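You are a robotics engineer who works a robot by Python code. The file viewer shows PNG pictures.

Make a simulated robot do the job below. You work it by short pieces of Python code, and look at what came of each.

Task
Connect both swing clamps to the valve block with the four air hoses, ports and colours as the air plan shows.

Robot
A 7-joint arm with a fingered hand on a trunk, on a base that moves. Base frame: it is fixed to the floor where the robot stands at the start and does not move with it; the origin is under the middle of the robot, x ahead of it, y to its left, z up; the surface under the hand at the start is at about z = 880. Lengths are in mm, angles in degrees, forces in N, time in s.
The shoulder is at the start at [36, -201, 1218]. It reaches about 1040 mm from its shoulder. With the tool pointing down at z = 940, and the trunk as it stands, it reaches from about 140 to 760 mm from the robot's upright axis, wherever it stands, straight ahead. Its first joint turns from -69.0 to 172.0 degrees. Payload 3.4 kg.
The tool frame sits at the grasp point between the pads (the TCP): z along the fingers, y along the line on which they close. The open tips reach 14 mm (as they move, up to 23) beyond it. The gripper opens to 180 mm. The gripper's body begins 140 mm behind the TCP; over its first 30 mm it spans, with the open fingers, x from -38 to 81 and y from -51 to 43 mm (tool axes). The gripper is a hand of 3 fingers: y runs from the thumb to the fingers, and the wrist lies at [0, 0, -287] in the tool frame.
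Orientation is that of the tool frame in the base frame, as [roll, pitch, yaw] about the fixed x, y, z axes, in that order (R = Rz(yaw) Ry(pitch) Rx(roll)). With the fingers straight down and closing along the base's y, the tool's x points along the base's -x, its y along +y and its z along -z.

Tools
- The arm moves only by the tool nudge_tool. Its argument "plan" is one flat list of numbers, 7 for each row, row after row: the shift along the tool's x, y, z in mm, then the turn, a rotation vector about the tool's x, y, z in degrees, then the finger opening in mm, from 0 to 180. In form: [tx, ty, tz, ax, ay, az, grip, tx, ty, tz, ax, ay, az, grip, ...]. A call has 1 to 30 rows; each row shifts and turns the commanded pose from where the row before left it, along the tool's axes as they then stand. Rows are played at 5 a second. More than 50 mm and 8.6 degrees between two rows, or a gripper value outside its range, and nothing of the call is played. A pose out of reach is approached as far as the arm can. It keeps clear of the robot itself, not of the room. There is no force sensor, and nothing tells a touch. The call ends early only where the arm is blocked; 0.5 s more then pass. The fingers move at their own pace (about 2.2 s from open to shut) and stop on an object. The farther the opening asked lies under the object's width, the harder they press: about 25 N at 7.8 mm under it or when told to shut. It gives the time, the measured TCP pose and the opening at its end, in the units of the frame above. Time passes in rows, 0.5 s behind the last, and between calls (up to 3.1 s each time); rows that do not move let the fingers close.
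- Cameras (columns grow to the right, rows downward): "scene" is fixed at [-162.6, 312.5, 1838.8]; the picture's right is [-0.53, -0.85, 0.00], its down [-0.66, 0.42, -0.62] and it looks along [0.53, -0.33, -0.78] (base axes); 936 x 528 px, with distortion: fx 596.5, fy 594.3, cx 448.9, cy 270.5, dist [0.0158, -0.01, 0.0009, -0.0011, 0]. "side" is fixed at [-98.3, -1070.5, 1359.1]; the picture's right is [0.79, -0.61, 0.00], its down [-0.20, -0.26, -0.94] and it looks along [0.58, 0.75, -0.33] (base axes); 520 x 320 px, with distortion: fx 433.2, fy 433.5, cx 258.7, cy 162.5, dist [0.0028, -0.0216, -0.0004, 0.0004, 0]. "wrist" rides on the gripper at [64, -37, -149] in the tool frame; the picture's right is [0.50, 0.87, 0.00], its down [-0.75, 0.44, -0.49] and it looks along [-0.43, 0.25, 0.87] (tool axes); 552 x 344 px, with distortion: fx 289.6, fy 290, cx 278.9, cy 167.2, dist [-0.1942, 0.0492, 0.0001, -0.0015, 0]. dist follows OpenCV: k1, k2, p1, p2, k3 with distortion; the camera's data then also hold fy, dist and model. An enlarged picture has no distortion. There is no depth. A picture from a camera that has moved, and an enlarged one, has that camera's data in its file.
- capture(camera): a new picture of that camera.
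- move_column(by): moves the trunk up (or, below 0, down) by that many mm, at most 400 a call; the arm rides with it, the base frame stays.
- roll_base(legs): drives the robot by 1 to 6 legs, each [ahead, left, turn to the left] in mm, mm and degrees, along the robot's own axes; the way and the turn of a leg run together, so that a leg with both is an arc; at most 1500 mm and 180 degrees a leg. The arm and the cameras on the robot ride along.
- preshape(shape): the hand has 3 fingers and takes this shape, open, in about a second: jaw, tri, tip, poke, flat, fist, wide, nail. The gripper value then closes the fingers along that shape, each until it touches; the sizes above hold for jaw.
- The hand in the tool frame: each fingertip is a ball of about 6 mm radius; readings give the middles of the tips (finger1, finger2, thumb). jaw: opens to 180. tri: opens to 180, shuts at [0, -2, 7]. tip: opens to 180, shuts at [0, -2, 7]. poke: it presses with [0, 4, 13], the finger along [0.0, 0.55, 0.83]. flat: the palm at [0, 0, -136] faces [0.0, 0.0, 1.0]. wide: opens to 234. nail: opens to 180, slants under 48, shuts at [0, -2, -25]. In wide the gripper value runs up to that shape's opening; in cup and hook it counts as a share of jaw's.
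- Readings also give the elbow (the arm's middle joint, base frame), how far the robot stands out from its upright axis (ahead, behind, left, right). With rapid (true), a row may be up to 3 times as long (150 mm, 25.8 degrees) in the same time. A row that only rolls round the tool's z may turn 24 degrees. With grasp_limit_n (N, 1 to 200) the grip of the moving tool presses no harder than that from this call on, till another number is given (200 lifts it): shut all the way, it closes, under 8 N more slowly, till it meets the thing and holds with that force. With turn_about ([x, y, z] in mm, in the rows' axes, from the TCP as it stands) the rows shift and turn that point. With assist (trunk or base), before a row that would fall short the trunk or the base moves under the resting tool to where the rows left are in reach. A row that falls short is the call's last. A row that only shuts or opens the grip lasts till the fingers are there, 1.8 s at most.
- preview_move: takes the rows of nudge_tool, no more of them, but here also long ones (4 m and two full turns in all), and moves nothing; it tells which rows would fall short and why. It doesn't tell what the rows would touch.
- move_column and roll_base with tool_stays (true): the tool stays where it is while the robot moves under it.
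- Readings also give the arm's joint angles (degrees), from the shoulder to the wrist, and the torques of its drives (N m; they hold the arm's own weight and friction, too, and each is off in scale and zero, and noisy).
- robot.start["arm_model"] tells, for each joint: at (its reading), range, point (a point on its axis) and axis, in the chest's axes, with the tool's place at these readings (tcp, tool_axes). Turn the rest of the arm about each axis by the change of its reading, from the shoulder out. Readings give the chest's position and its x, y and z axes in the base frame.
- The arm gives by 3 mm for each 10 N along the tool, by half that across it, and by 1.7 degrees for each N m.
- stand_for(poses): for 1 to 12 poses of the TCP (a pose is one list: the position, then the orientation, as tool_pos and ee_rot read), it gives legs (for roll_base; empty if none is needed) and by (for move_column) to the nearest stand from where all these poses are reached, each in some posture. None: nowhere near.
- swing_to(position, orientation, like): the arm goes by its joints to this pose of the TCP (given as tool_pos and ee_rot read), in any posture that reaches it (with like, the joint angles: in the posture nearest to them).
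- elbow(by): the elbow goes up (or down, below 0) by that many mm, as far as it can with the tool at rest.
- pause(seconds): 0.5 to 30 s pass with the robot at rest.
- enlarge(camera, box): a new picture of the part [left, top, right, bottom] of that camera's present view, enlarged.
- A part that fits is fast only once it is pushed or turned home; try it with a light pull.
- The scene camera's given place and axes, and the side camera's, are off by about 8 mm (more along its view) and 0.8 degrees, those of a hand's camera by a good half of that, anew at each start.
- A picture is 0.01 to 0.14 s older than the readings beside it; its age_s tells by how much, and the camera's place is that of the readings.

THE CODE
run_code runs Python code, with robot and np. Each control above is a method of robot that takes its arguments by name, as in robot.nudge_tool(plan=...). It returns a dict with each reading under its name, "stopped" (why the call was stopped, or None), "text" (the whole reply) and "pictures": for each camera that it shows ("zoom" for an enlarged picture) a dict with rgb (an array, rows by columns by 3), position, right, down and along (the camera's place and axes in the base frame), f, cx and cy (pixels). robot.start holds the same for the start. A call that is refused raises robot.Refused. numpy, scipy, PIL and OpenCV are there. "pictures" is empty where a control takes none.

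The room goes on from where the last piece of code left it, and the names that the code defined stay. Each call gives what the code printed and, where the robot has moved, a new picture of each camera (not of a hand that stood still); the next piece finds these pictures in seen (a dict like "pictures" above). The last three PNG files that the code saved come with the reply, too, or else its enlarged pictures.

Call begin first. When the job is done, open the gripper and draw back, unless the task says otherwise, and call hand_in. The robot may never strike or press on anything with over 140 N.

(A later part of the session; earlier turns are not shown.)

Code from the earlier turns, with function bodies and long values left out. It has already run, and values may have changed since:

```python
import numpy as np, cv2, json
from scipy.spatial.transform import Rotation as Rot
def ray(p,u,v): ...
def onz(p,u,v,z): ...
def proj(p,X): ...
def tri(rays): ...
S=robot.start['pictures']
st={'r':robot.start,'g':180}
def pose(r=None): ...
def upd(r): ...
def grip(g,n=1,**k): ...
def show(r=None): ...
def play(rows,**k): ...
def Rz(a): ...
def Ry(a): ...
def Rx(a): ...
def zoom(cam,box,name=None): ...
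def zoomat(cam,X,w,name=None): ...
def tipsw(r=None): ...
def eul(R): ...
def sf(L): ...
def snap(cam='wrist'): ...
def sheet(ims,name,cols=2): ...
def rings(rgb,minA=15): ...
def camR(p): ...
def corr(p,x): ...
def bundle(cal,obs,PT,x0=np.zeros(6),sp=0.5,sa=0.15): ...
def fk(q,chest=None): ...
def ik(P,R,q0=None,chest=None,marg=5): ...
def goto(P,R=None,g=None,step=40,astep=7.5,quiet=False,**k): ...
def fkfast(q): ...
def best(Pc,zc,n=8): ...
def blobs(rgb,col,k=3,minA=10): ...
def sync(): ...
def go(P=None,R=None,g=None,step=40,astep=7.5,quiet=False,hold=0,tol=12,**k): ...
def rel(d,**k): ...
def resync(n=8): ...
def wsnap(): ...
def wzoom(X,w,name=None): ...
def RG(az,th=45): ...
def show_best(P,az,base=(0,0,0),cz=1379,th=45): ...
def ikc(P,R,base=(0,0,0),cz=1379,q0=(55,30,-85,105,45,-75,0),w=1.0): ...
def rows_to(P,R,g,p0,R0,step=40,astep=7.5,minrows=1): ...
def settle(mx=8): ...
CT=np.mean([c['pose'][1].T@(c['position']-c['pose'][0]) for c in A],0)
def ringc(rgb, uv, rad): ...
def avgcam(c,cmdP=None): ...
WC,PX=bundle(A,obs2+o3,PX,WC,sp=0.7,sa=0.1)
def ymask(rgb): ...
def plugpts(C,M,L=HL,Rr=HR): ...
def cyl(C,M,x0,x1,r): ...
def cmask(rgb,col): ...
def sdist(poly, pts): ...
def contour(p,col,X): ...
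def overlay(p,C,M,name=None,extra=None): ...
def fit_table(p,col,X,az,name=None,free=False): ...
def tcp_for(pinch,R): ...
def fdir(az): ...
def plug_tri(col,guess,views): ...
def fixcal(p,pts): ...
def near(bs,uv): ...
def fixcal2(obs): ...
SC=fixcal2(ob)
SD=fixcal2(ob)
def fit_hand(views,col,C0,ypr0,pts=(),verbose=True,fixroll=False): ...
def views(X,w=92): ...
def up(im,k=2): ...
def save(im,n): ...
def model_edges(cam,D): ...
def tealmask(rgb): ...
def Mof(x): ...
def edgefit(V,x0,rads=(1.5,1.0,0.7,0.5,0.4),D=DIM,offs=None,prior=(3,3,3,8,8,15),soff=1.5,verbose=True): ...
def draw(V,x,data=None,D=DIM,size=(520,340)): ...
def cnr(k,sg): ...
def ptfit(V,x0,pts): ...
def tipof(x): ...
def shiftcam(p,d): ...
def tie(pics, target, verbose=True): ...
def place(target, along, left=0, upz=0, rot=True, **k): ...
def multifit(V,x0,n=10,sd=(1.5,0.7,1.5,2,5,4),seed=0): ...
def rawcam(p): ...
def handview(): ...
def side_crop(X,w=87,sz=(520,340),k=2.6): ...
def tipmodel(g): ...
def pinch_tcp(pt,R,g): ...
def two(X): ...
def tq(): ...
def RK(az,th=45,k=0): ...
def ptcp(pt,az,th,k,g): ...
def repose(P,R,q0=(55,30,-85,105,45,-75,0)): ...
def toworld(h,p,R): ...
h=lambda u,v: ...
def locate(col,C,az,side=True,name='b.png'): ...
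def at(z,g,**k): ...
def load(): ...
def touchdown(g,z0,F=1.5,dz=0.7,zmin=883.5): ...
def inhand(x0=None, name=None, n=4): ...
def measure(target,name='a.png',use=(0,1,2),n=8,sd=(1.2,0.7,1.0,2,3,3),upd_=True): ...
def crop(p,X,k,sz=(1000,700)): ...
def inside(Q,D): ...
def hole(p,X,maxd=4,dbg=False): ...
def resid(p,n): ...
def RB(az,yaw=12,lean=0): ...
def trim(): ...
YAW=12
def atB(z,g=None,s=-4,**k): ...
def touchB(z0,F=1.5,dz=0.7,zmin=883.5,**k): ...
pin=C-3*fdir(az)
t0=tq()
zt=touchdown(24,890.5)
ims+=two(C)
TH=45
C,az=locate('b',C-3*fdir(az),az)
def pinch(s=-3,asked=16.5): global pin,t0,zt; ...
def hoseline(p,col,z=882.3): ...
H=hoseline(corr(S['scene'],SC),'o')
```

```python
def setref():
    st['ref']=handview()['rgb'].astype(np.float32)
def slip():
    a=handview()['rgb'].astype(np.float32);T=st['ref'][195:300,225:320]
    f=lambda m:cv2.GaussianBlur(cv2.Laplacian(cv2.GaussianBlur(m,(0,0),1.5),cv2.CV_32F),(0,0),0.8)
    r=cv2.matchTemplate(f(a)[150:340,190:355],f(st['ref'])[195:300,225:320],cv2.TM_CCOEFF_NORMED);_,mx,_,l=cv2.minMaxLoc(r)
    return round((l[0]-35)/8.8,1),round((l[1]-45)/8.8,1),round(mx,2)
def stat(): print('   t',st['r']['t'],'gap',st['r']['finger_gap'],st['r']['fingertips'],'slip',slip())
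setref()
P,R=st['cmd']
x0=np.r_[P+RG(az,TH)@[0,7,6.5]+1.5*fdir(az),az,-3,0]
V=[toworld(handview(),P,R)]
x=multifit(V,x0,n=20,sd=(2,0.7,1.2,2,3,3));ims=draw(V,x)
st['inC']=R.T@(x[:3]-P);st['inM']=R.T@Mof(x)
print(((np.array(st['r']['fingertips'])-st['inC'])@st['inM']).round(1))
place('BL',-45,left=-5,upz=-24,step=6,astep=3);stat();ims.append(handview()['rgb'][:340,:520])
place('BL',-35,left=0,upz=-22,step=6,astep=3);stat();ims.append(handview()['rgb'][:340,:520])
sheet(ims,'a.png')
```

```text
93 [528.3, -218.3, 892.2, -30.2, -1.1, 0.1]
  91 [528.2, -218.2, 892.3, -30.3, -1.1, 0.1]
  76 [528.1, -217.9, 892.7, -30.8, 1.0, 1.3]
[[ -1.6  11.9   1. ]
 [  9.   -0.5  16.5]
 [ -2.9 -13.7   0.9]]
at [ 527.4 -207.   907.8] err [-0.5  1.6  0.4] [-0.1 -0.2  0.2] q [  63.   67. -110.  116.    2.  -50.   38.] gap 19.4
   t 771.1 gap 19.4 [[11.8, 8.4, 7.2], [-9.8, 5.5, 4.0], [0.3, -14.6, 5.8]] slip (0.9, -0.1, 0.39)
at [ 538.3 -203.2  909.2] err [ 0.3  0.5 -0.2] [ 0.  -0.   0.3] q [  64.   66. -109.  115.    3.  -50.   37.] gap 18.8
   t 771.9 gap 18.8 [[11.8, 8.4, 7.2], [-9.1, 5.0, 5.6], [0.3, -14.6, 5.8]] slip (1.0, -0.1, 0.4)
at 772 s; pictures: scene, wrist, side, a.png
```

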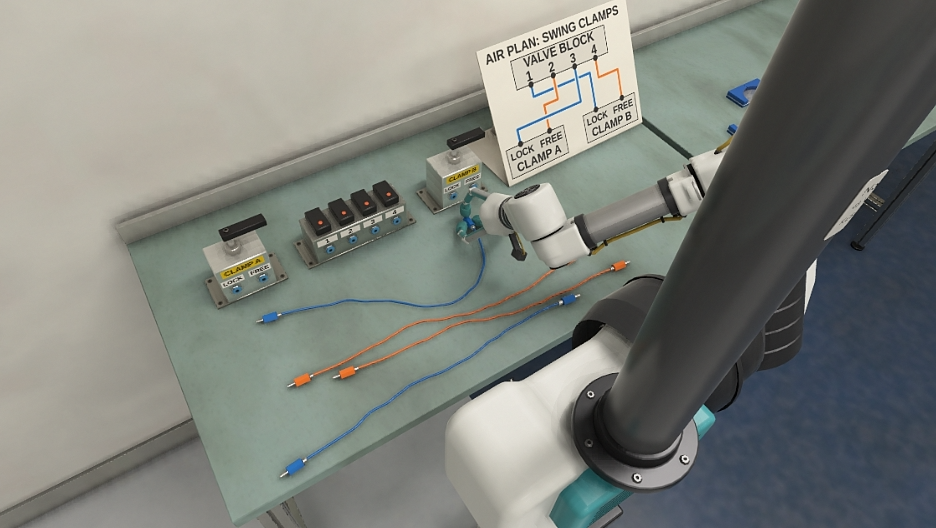

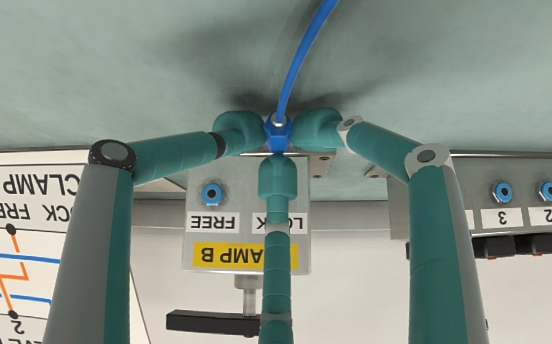

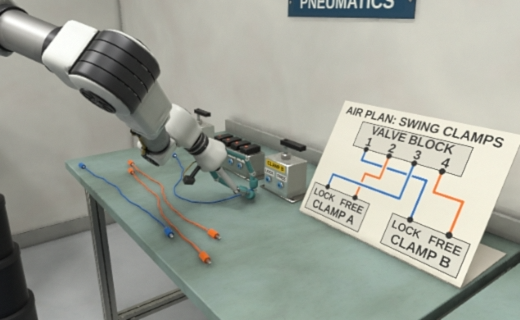

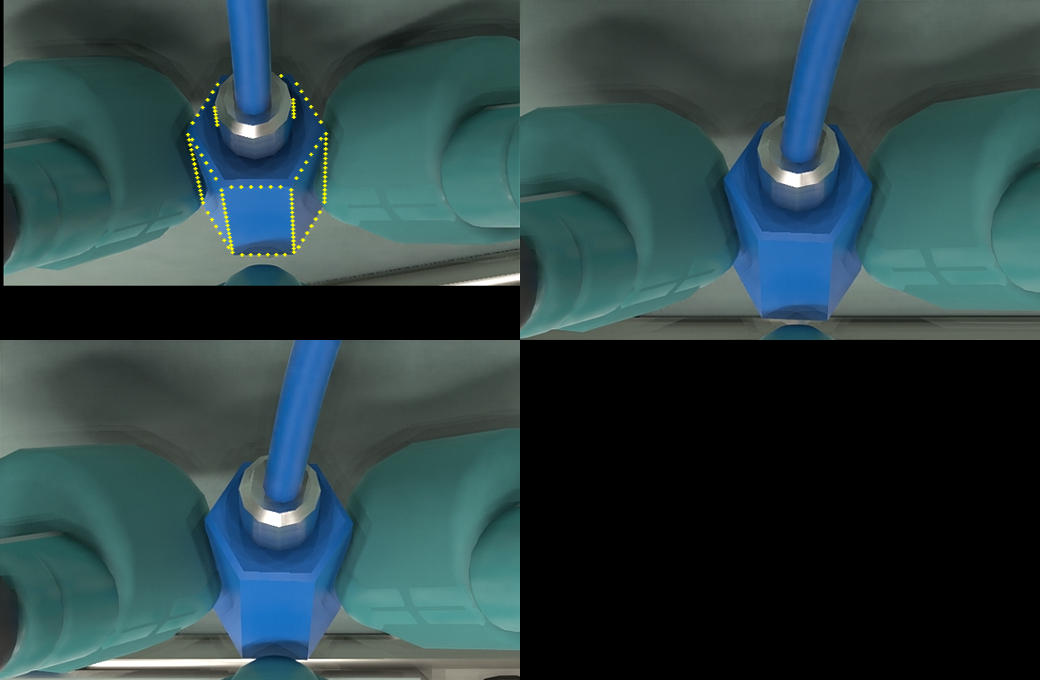

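```python
rel([0,0,-5],step=3,quiet=True);setref();ims=[]
for i in range(8):
    rel([15*(-1)**i,10*(-1)**i,0],step=5,hold=3,quiet=True);stat()
    if i%2: ims.append(handview()['rgb'][:340,:520])
sheet(ims,'a.png')
```

```text
t 774.8 gap 17.7 [[13.2, 8.5, 7.7], [-9.1, 5.0, 5.6], [0.2, -13.4, 6.7]] slip (0.6, -0.3, 0.53)
   t 776.9 gap 17.4 [[12.9, 6.7, 7.3], [-9.1, 5.0, 5.6], [0.0, -13.6, 7.2]] slip (-0.2, -0.8, 0.68)
   t 779.0 gap 17.7 [[11.7, 8.0, 6.1], [-7.6, 5.5, 5.4], [-0.4, -13.6, 6.3]] slip (-0.3, -0.6, 0.8)
   t 781.1 gap 18.1 [[12.5, 7.3, 6.5], [-7.6, 5.5, 5.4], [-0.4, -13.6, 6.3]] slip (-1.0, -1.1, 0.48)
   t 783.2 gap 17.8 [[12.5, 7.3, 6.5], [-7.6, 5.5, 5.4], [-0.4, -13.6, 6.3]] slip (-0.2, -1.0, 0.57)
   t 785.3 gap 18.0 [[12.1, 7.9, 6.2], [-7.6, 5.5, 5.4], [-0.4, -13.6, 6.3]] slip (-0.3, -0.5, 0.73)
   t 787.4 gap 17.7 [[11.7, 7.4, 6.8], [-7.6, 5.5, 5.4], [-0.4, -13.6, 6.3]] slip (-0.3, -0.9, 0.65)
   t 789.5 gap 17.7 [[11.7, 7.4, 6.8], [-7.6, 5.5, 5.4], [-0.4, -13.6, 6.3]] slip (-0.3, -0.9, 0.73)
at 790 s; pictures: scene, wrist, side, a.png
```

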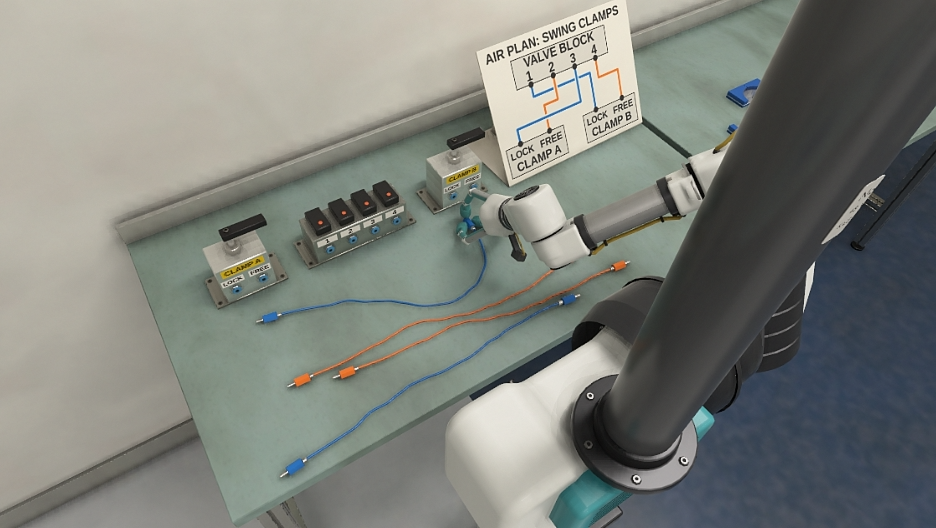

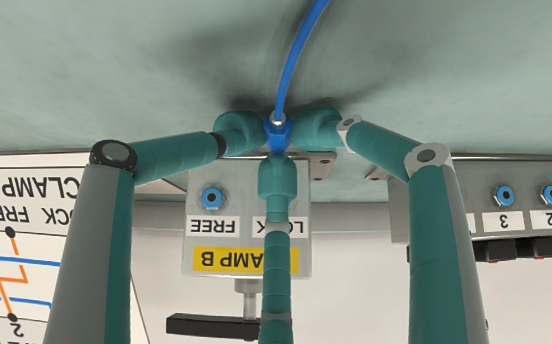

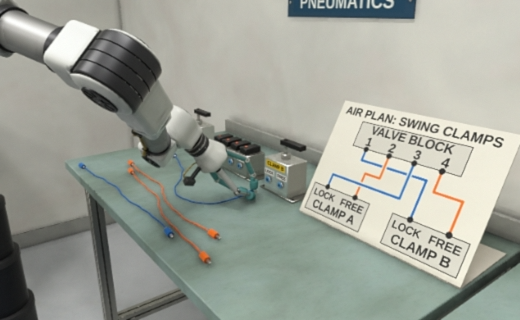

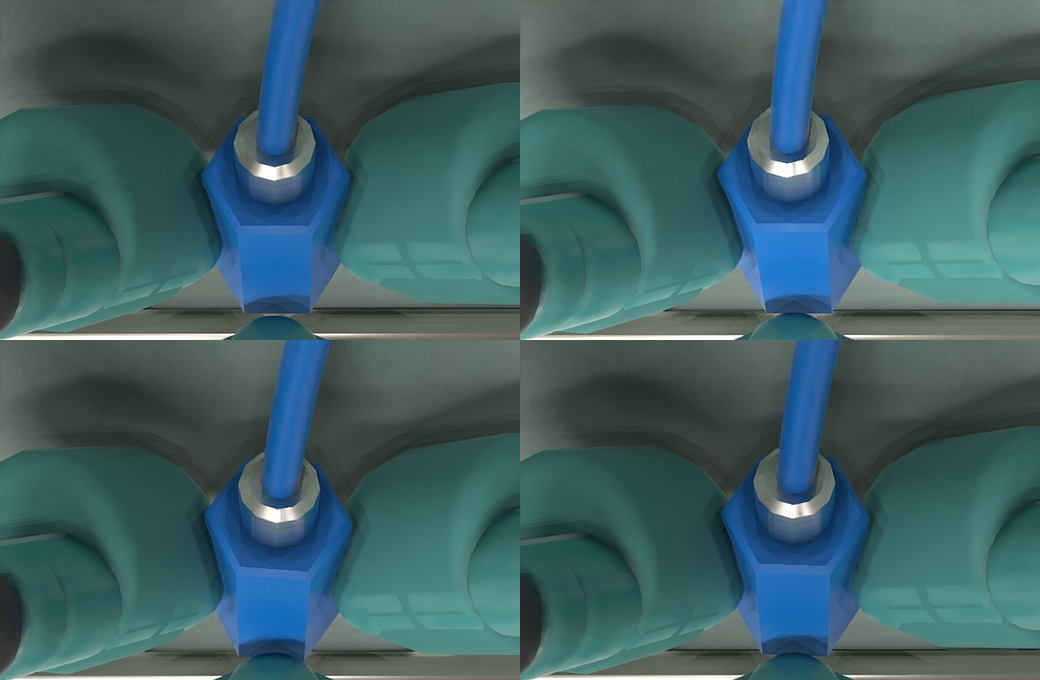

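```python
def carry(pt,az_,th=None,**k):
    # put the pinch point at pt
    th=TH if th is None else th
    k.setdefault('step',10);k.setdefault('astep',3.5);k.setdefault('quiet',True)
    return go(np.array(pt,float)-RG(az_,th)@[0,7,6.5],RK(az_,th,1),**k)
carry([500,-225,897],-30);stat()
carry([440,-245,898],-65);stat()
carry([385,-240,899],-88);stat();print(st['r']['joint angles'],st['r']['elbow'])
carry([352,-232,899],-90);stat();settle();print(st['r']['joint angles'],st['r']['elbow'])
sheet(two(pose()[0]-[0,0,12]),'a.png')
```

```text
t 792.7 gap 17.6 [[11.9, 8.4, 7.3], [-7.6, 5.5, 5.4], [-0.1, -13.0, 5.7]] slip (-0.1, -1.0, 0.6)
   t 796.1 gap 17.5 [[11.9, 8.4, 7.3], [-7.6, 5.5, 5.4], [-0.1, -13.0, 5.7]] slip (-0.1, -1.2, 0.37)
   t 798.8 gap 17.5 [[11.9, 8.4, 7.3], [-7.6, 5.5, 5.4], [-0.1, -13.0, 5.7]] slip (0.5, -0.6, 0.34)
[64.6, 44.6, -104.4, 116.6, 47.8, -115.4, 107.1] [222.7, -348.2, 1233.7]
   t 800.8 gap 16.1 [[11.7, 7.1, 7.0], [-13.2, 6.7, 7.1], [-0.1, -13.3, 6.9]] slip (2.5, 1.0, 0.19)
  rest 1 [ 352.1 -233.9  909.5] err [ 0.1 -1.5  1. ] [-0.   0.2  0.1] tq [18.86, 1.43, 7.45, 3.1, -0.75, -0.44, -0.01]
[74.7, 43.2, -117.5, 121.8, 56.6, -110.7, 118.3] [245.1, -338.1, 1278.6]
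at 804 s; pictures: scene, wrist, side, a.png
```

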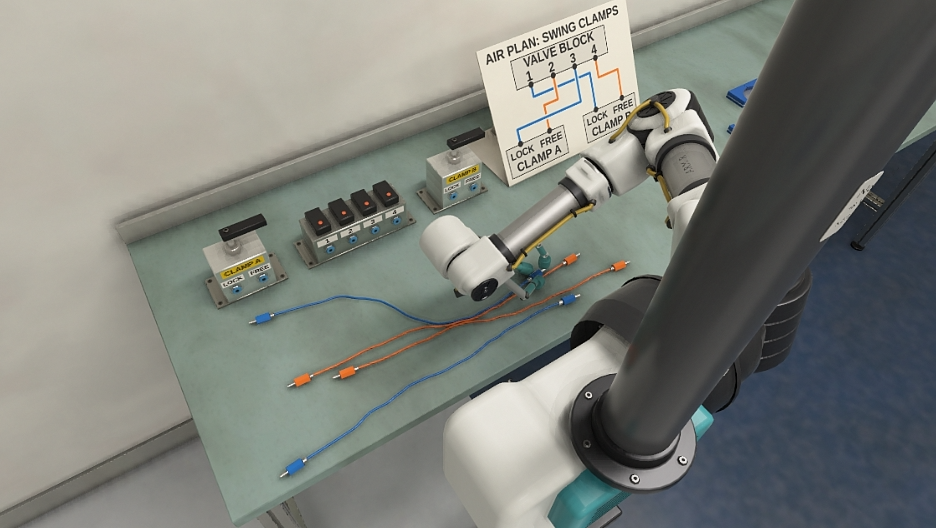

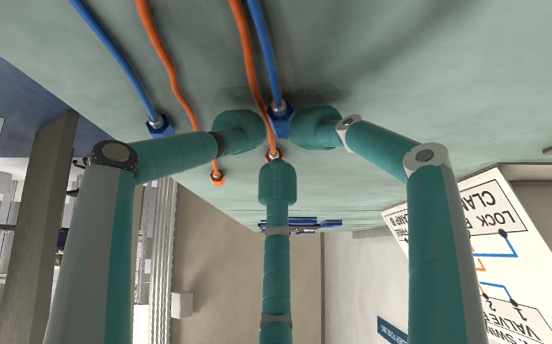

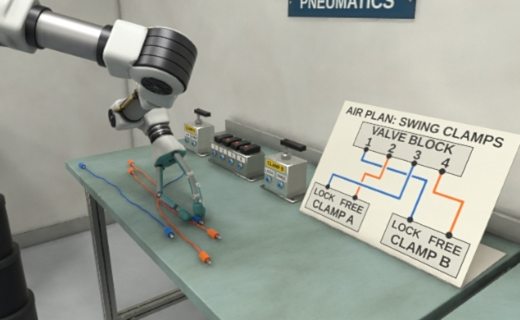

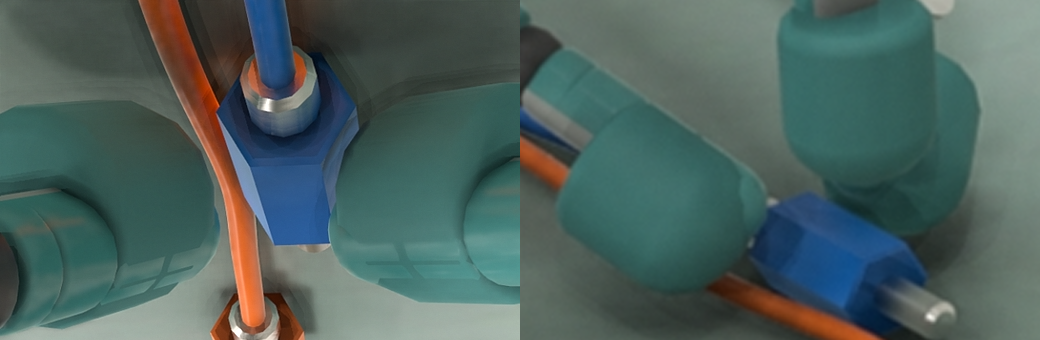

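```python
go(g=30,hold=3,quiet=True);rel([0,14,22],step=8,quiet=True);settle();trim()
C=np.array([355,-236,887.]);az=-88
C,az=locate('b',C,az);print(C,az)
w=wzoom(C,200,'a.png');H=hoseline(w,'o');H=H[np.abs(H[:,0]-C[0])<25]
for y in range(-290,-150,10):
    m=np.abs(H[:,1]-y)<3
    if m.any(): print(y,H[m][:,0].mean().round(1),end='; ')
```

```text
rest 1 [ 352.7 -220.4  930.9] err [ 0.7 -2.   0.4] [-0.   0.2  0.1] tq [19.68, 0.69, 7.29, 2.5, -0.73, -0.43, -0.01]
plug [355.57, -247.73, -82.69] med res 0.57 395
fit [355.0, -246.1, 886.1, -83.6, 0.1, -0.0, -0.1, 0.8] n [89, 128] med 0.26
[ 355.  -246.1  886.1] -83.56010544459102
-290 347.0; -280 346.8; -270 346.5; -260 345.7; -250 344.4; -240 342.9; -230 341.5; -220 340.4; -210 339.5; -200 339.2; -190 339.3; -180 339.5;
at 810 s; pictures: scene, wrist, side, b.png, a.png
```

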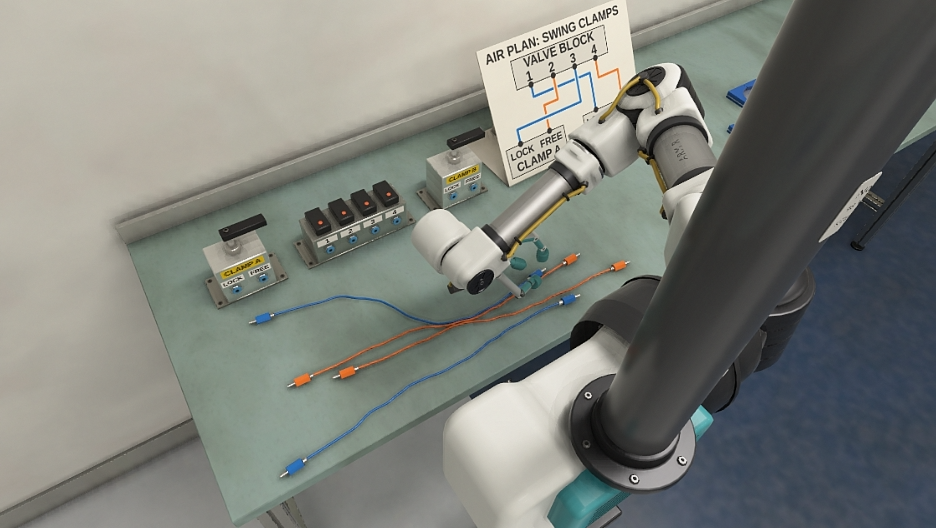

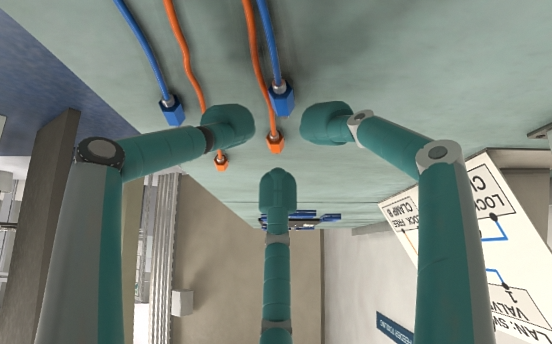

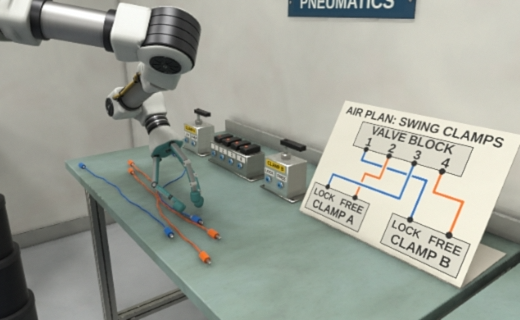

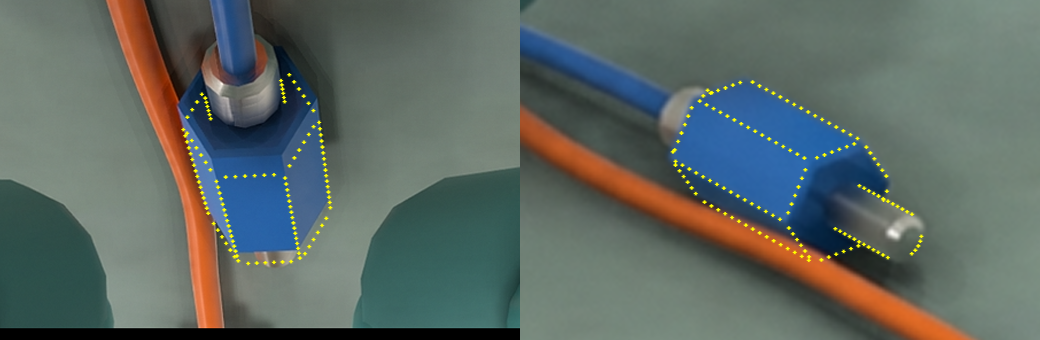

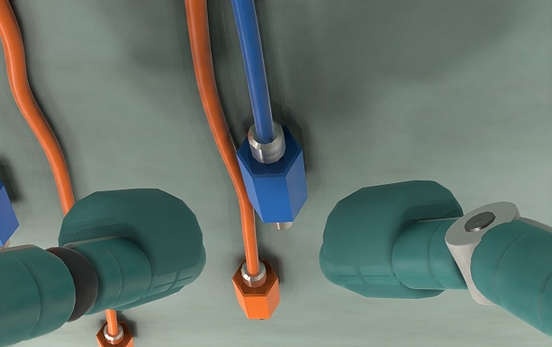

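```python
def locate(col,C,az,cams=('side',),name='b.png',n=10):
    z1=wzoom(C,110);C1,az1=fit_table(z1,col,C,az)
    V=[z1]+[corr(zoomat(c,C1,87 if c=='side' else 156),SD if c=='side' else SC) for c in cams]
    out=[];rg=np.random.default_rng(0)
    for i in range(n):
        s,l,a=(rg.normal(size=3)*[4,0.7,2] if i else (0,0,0))
        x0=np.r_[(C1+s*fdir(az1)+l*fdir(az1+90))[:2],886.6,az1+a,-1,0]
        x,dd=edgefit(V[:1],x0,prior=(6,6,0.2,8,1.5,2),verbose=False);P,nn,E,mm,K=dd[0]
        r=((proj(z1,x[:3]+P@Mof(x).T)-E)*nn).sum(1)/mm/0.1;out.append(((np.exp(-r**2/2)*np.where(K==0,1,2)).sum(),x))
    out.sort(key=lambda o:-o[0]);x=out[0][1];print('located',np.round(x,1).tolist(),[round(o[0]) for o in out[:4]])
    if name: sheet(draw(V,x),name)
    return x[:3],x[3]
C,az=locate('b',C,az)
pinch(s=-3,asked=16);sheet(two(C+[0,0,5]),'a.png')
```

```text
plug [355.35, -246.69, -83.24] med res 0.58 415
located [354.6, -241.3, 886.6, -83.6, -1.2, 0.0] [153, 153, 153, 153]
  rest 1 [ 354.4 -238.4  905.3] err [-0.   1.9  0.5] [-0.1 -0.1  0.1] tq [18.86, 0.88, 6.94, 2.98, -0.72, -0.44, 0.01]
touch 886.3 [-0.5  0.6  2.2]
[-2.3  1.   6.7] 16.5 [[11.6, 8.9, 7.6], [-8.1, 5.1, 6.1], [-0.7, -11.8, 5.9]]
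[ 0.  -0.  -0.2] 13.3 [[13.3, 9.0, 8.9], [-9.8, 6.8, 6.7], [0.1, -13.3, 6.9]]
at 824 s; pictures: scene, wrist, side, b.png, a.png
```

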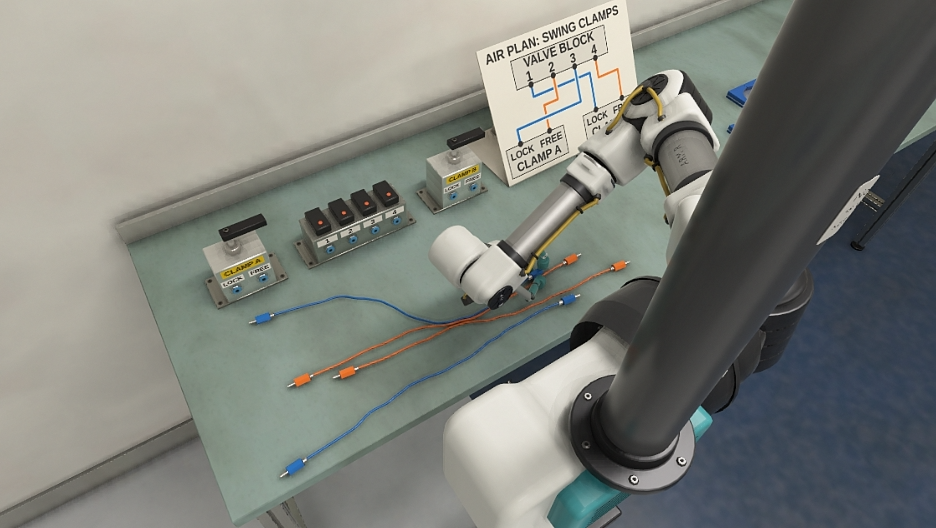

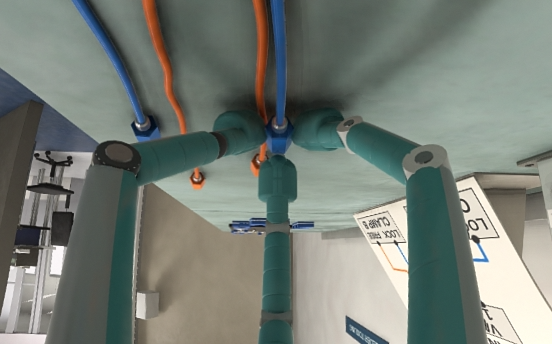

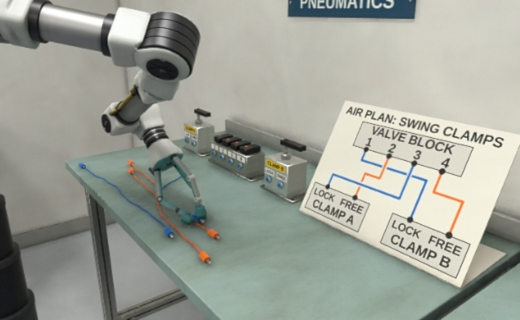

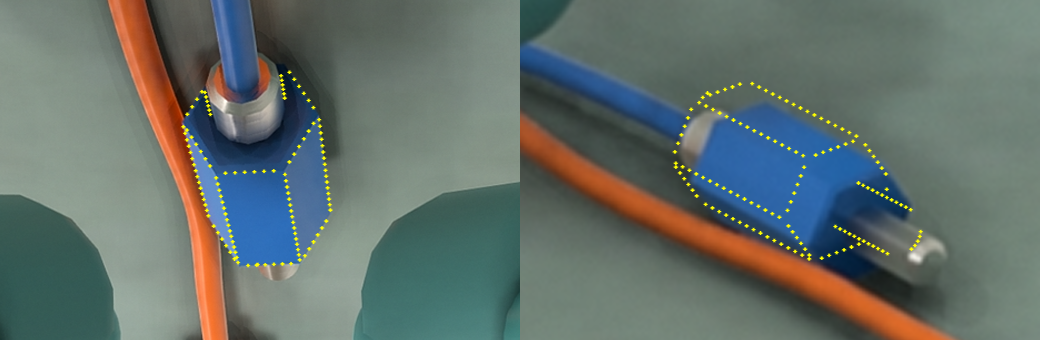

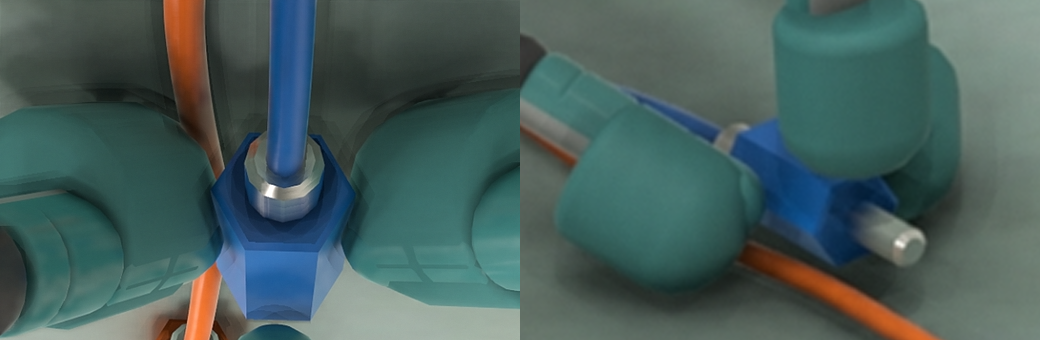

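```python
rel(-9*fdir(az+90),step=3,hold=1,quiet=True);show();ims=two(C+[-9,0,5])
rel([0,0,-5],step=2,hold=1,quiet=True);print(load());show();ims+=two(C+[-9,0,5])
rel([0,0,-5],step=2,hold=1,quiet=True);print(load());show();ims+=two(C+[-9,0,5])
sheet(ims,'a.png')
```

```text
t 825.3 pos [344.6, -237.8, 904.2] rot [153.4, 37.8, 57.1] gap 13.6 tips [[12.1, 8.8, 7.6], [-9.8, 6.8, 6.7], [0.1, -13.3, 6.9]] q [80.8, 42.6, -128.3, 126.1, 53.5, -105.8, 119.2]
[-0.9  0.6  2.5]
t 826.5 pos [344.2, -237.6, 899.6] rot [153.5, 37.8, 57.1] gap 13.7 tips [[12.1, 8.8, 7.6], [-11.4, 6.4, 6.4], [0.1, -13.3, 6.9]] q [80.3, 42.3, -128.3, 125.4, 53.2, -105.5, 119.1]
[-1.1 -1.1  7.5]
t 827.8 pos [345.7, -236.9, 898.4] rot [153.3, 38.0, 57.2] gap 14.2 tips [[12.1, 8.8, 7.6], [-12.3, 7.1, 7.4], [-0.1, -12.3, 7.2]] q [79.9, 41.9, -128.2, 124.7, 53.1, -105.4, 119.1]
at 828 s; pictures: scene, wrist, side, a.png
```

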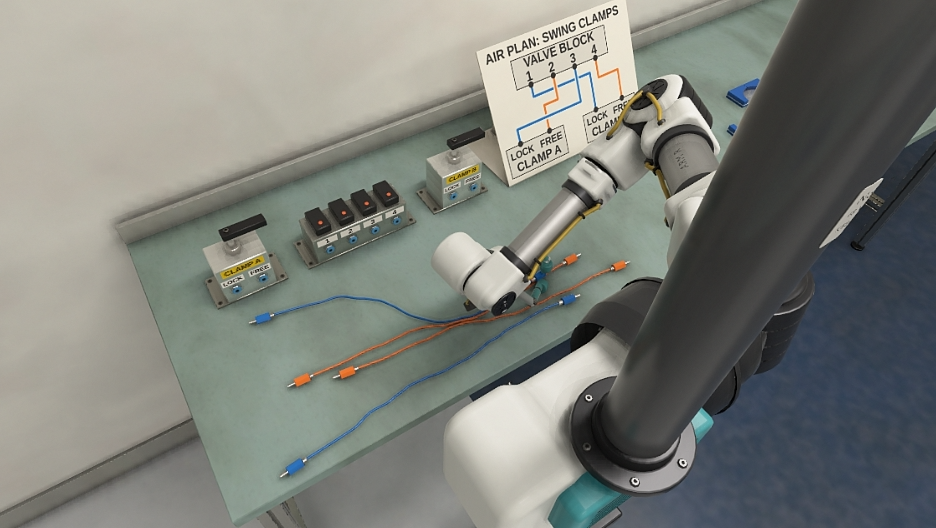

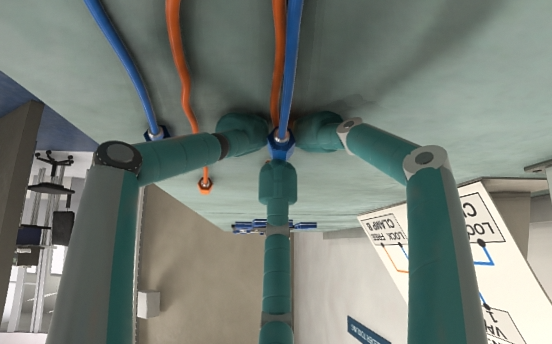

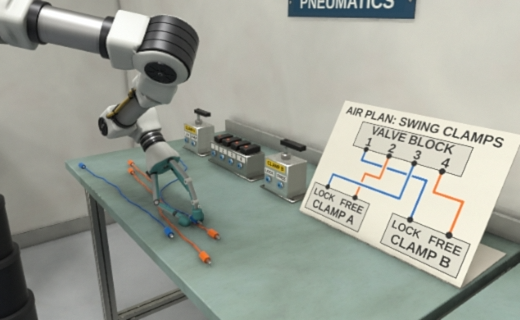

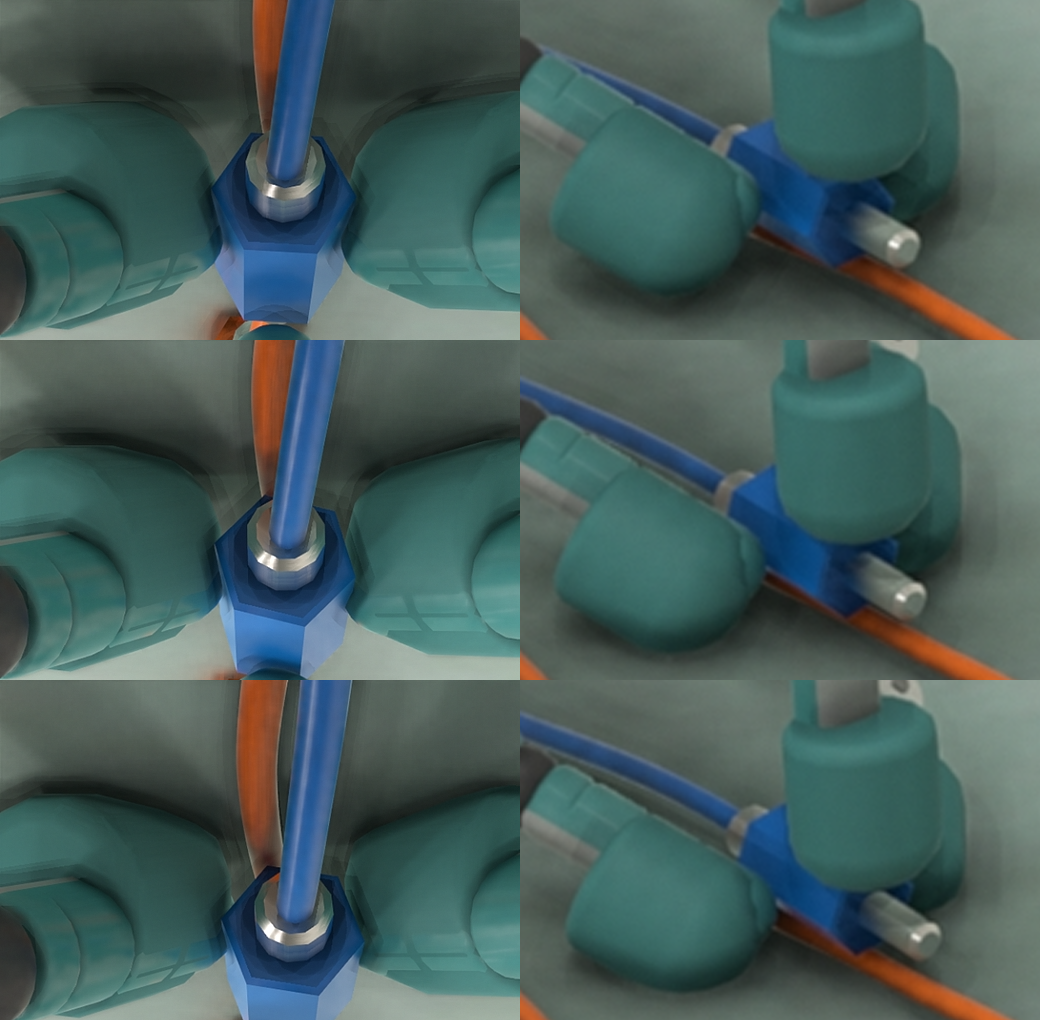

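```python
BOX=[223,102,333,171]
rel([0,0,1.5],quiet=True)
go(g=0,hold=8,quiet=True,grasp_limit_n=12);print(load());show();ims=two(C+[-9,0,5])
rel([0,0,18],step=4,hold=2,quiet=True);print(load());show();ims+=two(C+[-9,0,18])
for i in range(2): rel([15*(-1)**i,0,0],step=5,hold=3,quiet=True)
show();ims+=two(C+[-9,0,18])
sheet(ims,'a.png')
```

```text
[0.  1.5 3.9]
t 830.4 pos [346.2, -236.7, 896.6] rot [153.2, 37.8, 57.3] gap 13.7 tips [[9.1, 9.3, 7.5], [-10.2, 6.8, 7.6], [0.7, -9.4, 6.0]] q [79.9, 42.0, -128.2, 124.8, 53.0, -105.3, 119.1]
[-0.4  0.9  0.9]
t 832.5 pos [343.4, -237.4, 913.9] rot [153.3, 37.8, 57.2] gap 14.1 tips [[10.3, 9.7, 7.1], [-10.2, 6.8, 7.6], [-0.8, -10.7, 5.4]] q [81.3, 43.2, -127.3, 127.3, 54.1, -106.9, 118.9]
t 835.9 pos [345.0, -237.1, 913.3] rot [153.3, 37.8, 57.2] gap 14.1 tips [[10.3, 9.7, 7.1], [-10.2, 6.8, 7.6], [-0.8, -10.7, 5.4]] q [81.7, 43.1, -127.6, 127.1, 54.3, -106.7, 118.8]
at 836 s; pictures: scene, wrist, side, a.png
```

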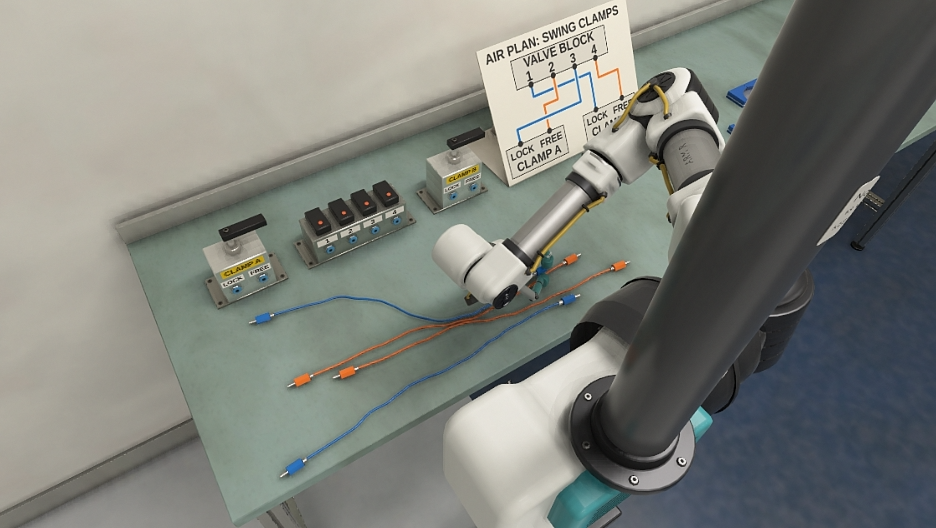

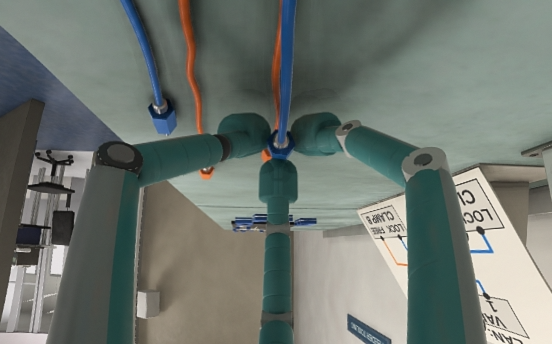

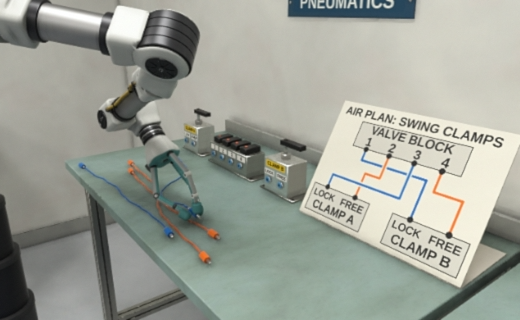

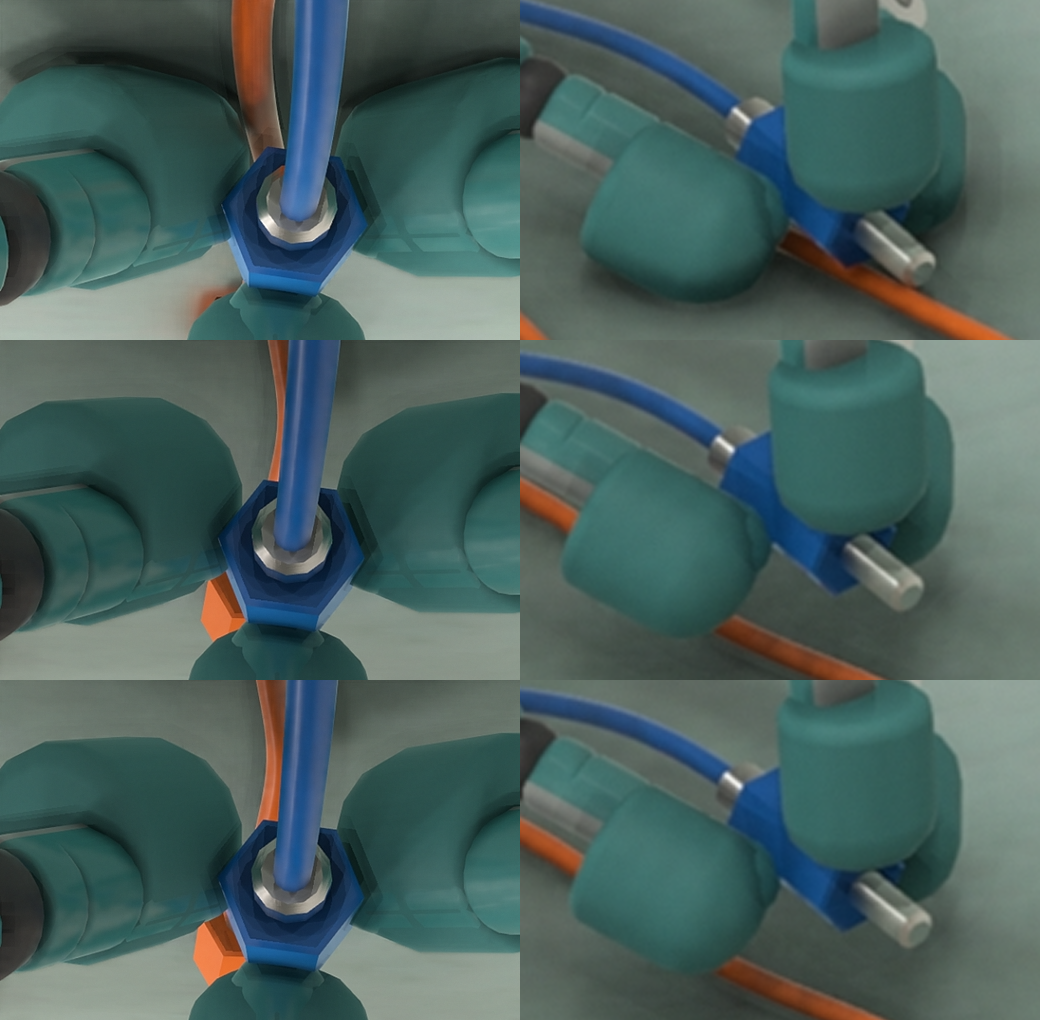

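```python
P,R=st['cmd']
x0=np.r_[P+RG(az,TH)@[0,2.5,7]+[0,0,1],az-2,12,-7]
V=[toworld(handview(),P,R),corr(zoomat('side',x0[:3],87),SD)]
x=multifit(V[:1],x0,n=30,sd=(1,2,1.2,2,3,3));ims=draw(V,x)
st['inC']=R.T@(x[:3]-P);st['inM']=R.T@Mof(x)
print(((np.array(st['r']['fingertips'])-st['inC'])@st['inM']).round(1))
carry([400,-245,925],-80,48);carry([460,-235,930],-45,52);carry([510,-210,925],-15,56);show()
place('BL',-30,step=8,astep=3);settle();show();print(st['r']['elbow'])
ims+=two(PX['BL']-[50,0,0]);sheet(ims,'b.png')
x=measure('BL',n=20)
```

```text
74 [347.5, -244.3, 907.4, -85.3, 12.8, 6.3]
  74 [347.5, -244.2, 907.4, -85.2, 12.7, 6.3]
  69 [345.9, -238.0, 907.3, -85.8, 17.8, 7.2]
[[ -2.8  11.4  -4.1]
 [  6.7   0.5  10.8]
 [ -3.9 -11.7  -1. ]]
t 846.0 pos [507.0, -206.5, 935.9] rot [143.6, 46.0, 119.2] gap 14.1 tips [[9.0, 9.2, 7.0], [-10.2, 6.8, 7.6], [-0.8, -10.7, 5.4]] q [67.4, 62.1, -122.0, 120.1, -13.5, -71.4, 60.5]
at [ 537.3 -203.2  924.5] err [-1.2  2.5  0.2] [0.2 0.1 0.1] q [  68.   67. -122.  111.  -27.  -48.   61.] gap 14.1
  rest 1 [ 537.5 -203.1  924.6] err [-1.   2.6  0.3] [0.2 0.1 0.1] tq [14.2, 5.36, 6.86, 3.15, -0.55, -0.25, -0.01]
t 851.4 pos [537.5, -203.1, 924.6] rot [141.3, 46.8, 133.2] gap 14.1 tips [[9.0, 9.2, 7.0], [-11.5, 5.8, 7.1], [-0.8, -10.7, 5.4]] q [67.7, 66.6, -121.6, 110.9, -26.8, -47.9, 60.9]
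[116.6, -438.0, 1286.5]
[([0.0, 0.0, 0.0], []), ([1.0, 0.1, 0.7], ['BL', 'BF']), ([-0.0, 0.2, 0.2], ['BL', 'BF'])]
  166 [543.9, -201.5, 920.0, 1.3, -2.9, 6.5, 0.2, 0.3, 0.4, 0.3]
  149 [544.2, -202.7, 919.7, 2.7, -3.3, 2.9, -0.4, 0.3, -0.1, -0.1]
  145 [543.8, -202.1, 919.8, -0.1, -3.3, 4.1, -0.1, 0.3, 0.1, 0.1]
tip-port (along,left,up) [-31.    3.4   1.5] yaw err 2.4 nose down -2.9
at 851 s; pictures: scene, wrist, side, b.png, a.png
```

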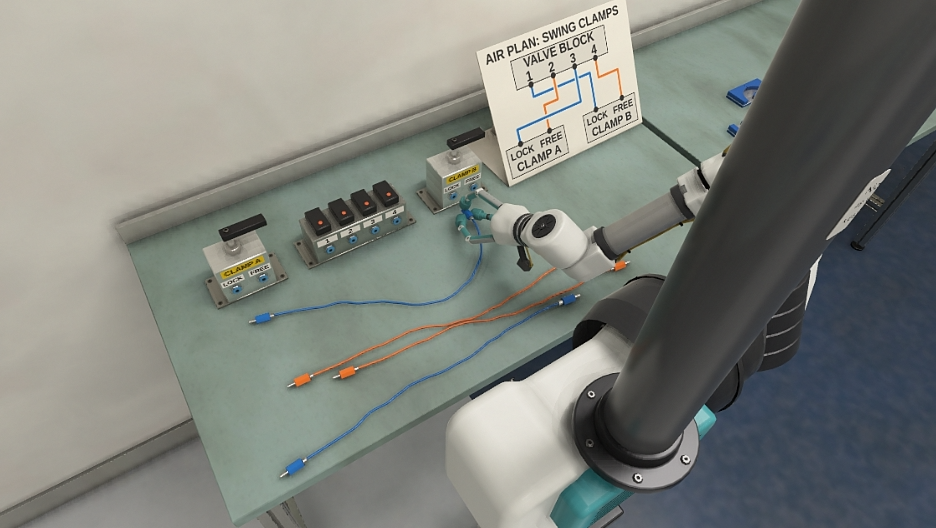

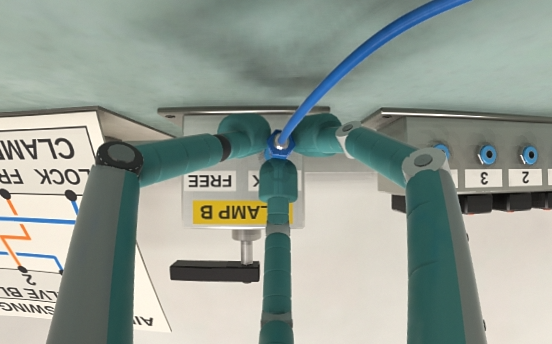

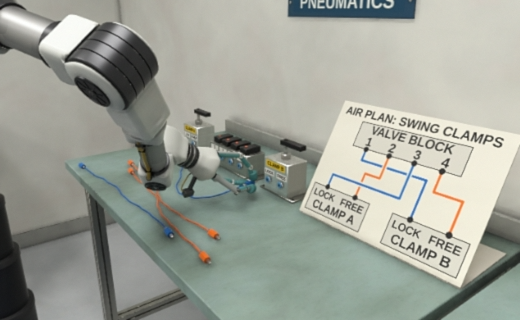

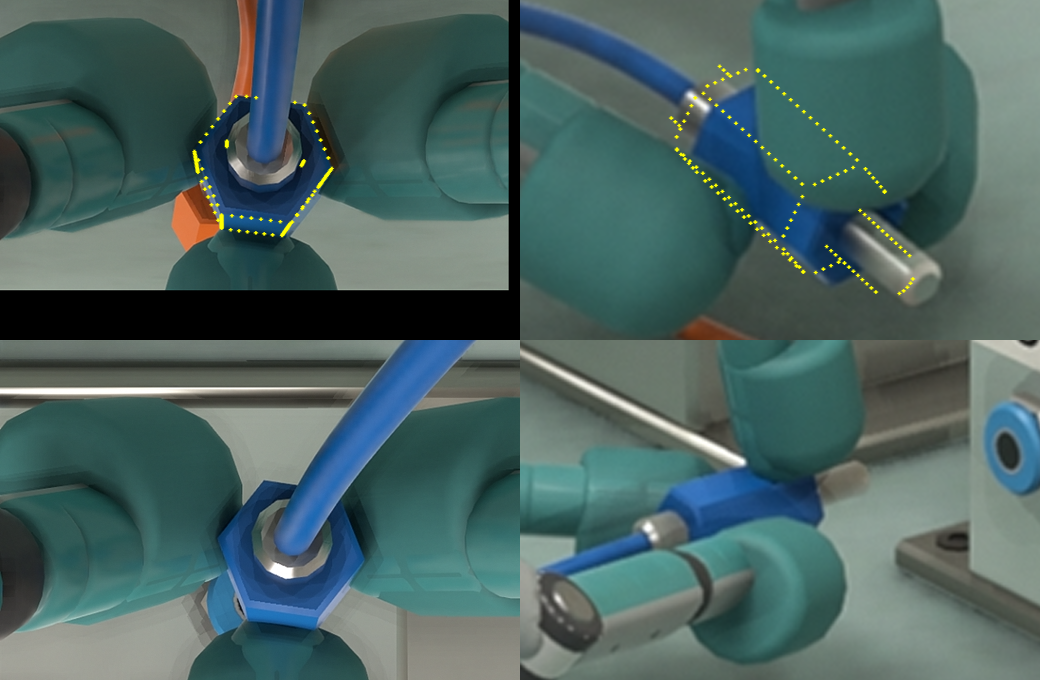

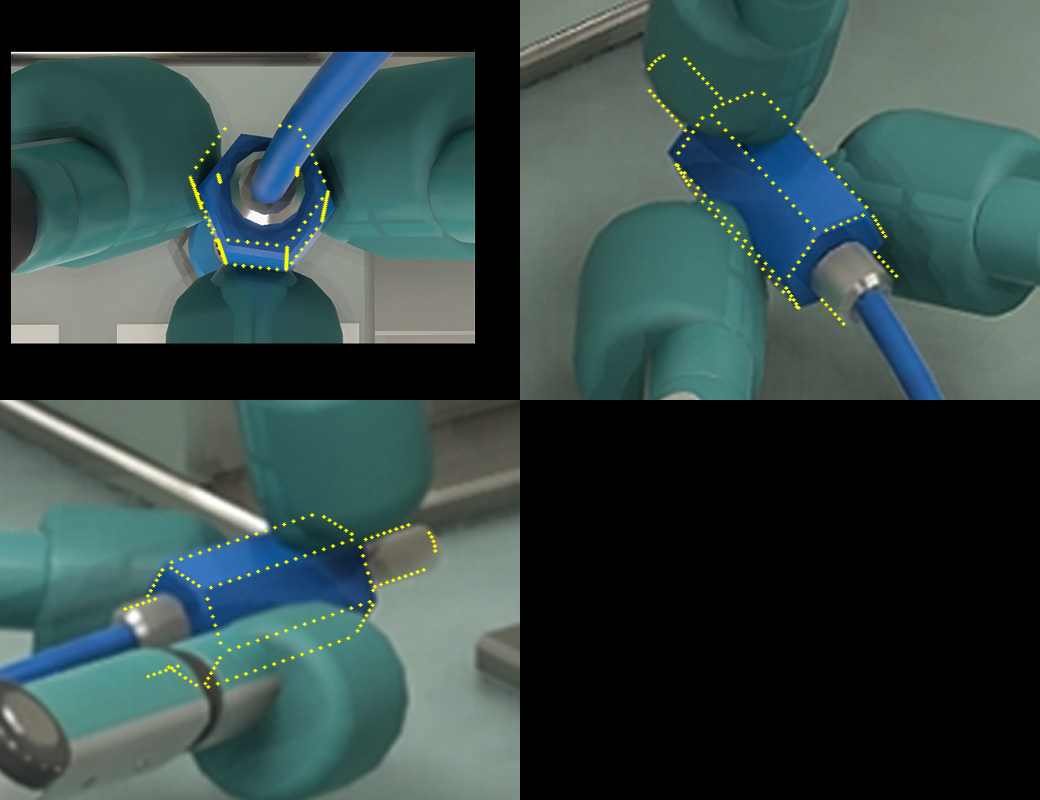

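```python
import inspect,time
place('BL',-8);settle()
x=measure('BL',upd_=False)
sheet([v['rgb'] for v in st['V']],'b.png')
```

```text
at [ 560.2 -206.8  924.1] err [-1.3  1.4 -0.3] [-0.  -0.4  0.3] q [  71.   64. -123.  110.  -18.  -48.   57.] gap 14.2
  rest 1 [ 560.3 -207.1  924.2] err [-1.2  1.1 -0.2] [-0.  -0.3  0.1] tq [15.64, 3.92, 7.39, 2.62, -0.58, -0.23, 0.0]
[([0.0, 0.0, 0.0], []), ([1.0, 0.1, 0.7], []), ([-0.0, 0.2, 0.2], ['BL', 'BF'])]
  150 [565.2, -204.3, 919.9, -0.8, 1.0, 8.3, 0.4, -0.1, 0.2, 0.6]
  141 [566.8, -203.8, 919.4, -3.9, -1.1, 10.0, 1.0, -0.3, 0.5, 0.4]
  137 [565.5, -204.2, 920.3, -0.4, -0.2, 8.0, 0.5, -0.1, 0.4, 0.9]
tip-port (along,left,up) [-9.6  0.1 -0.4] yaw err 0.3 nose down 1.0
at 856 s; pictures: scene, wrist, side, a.png, b.png
```

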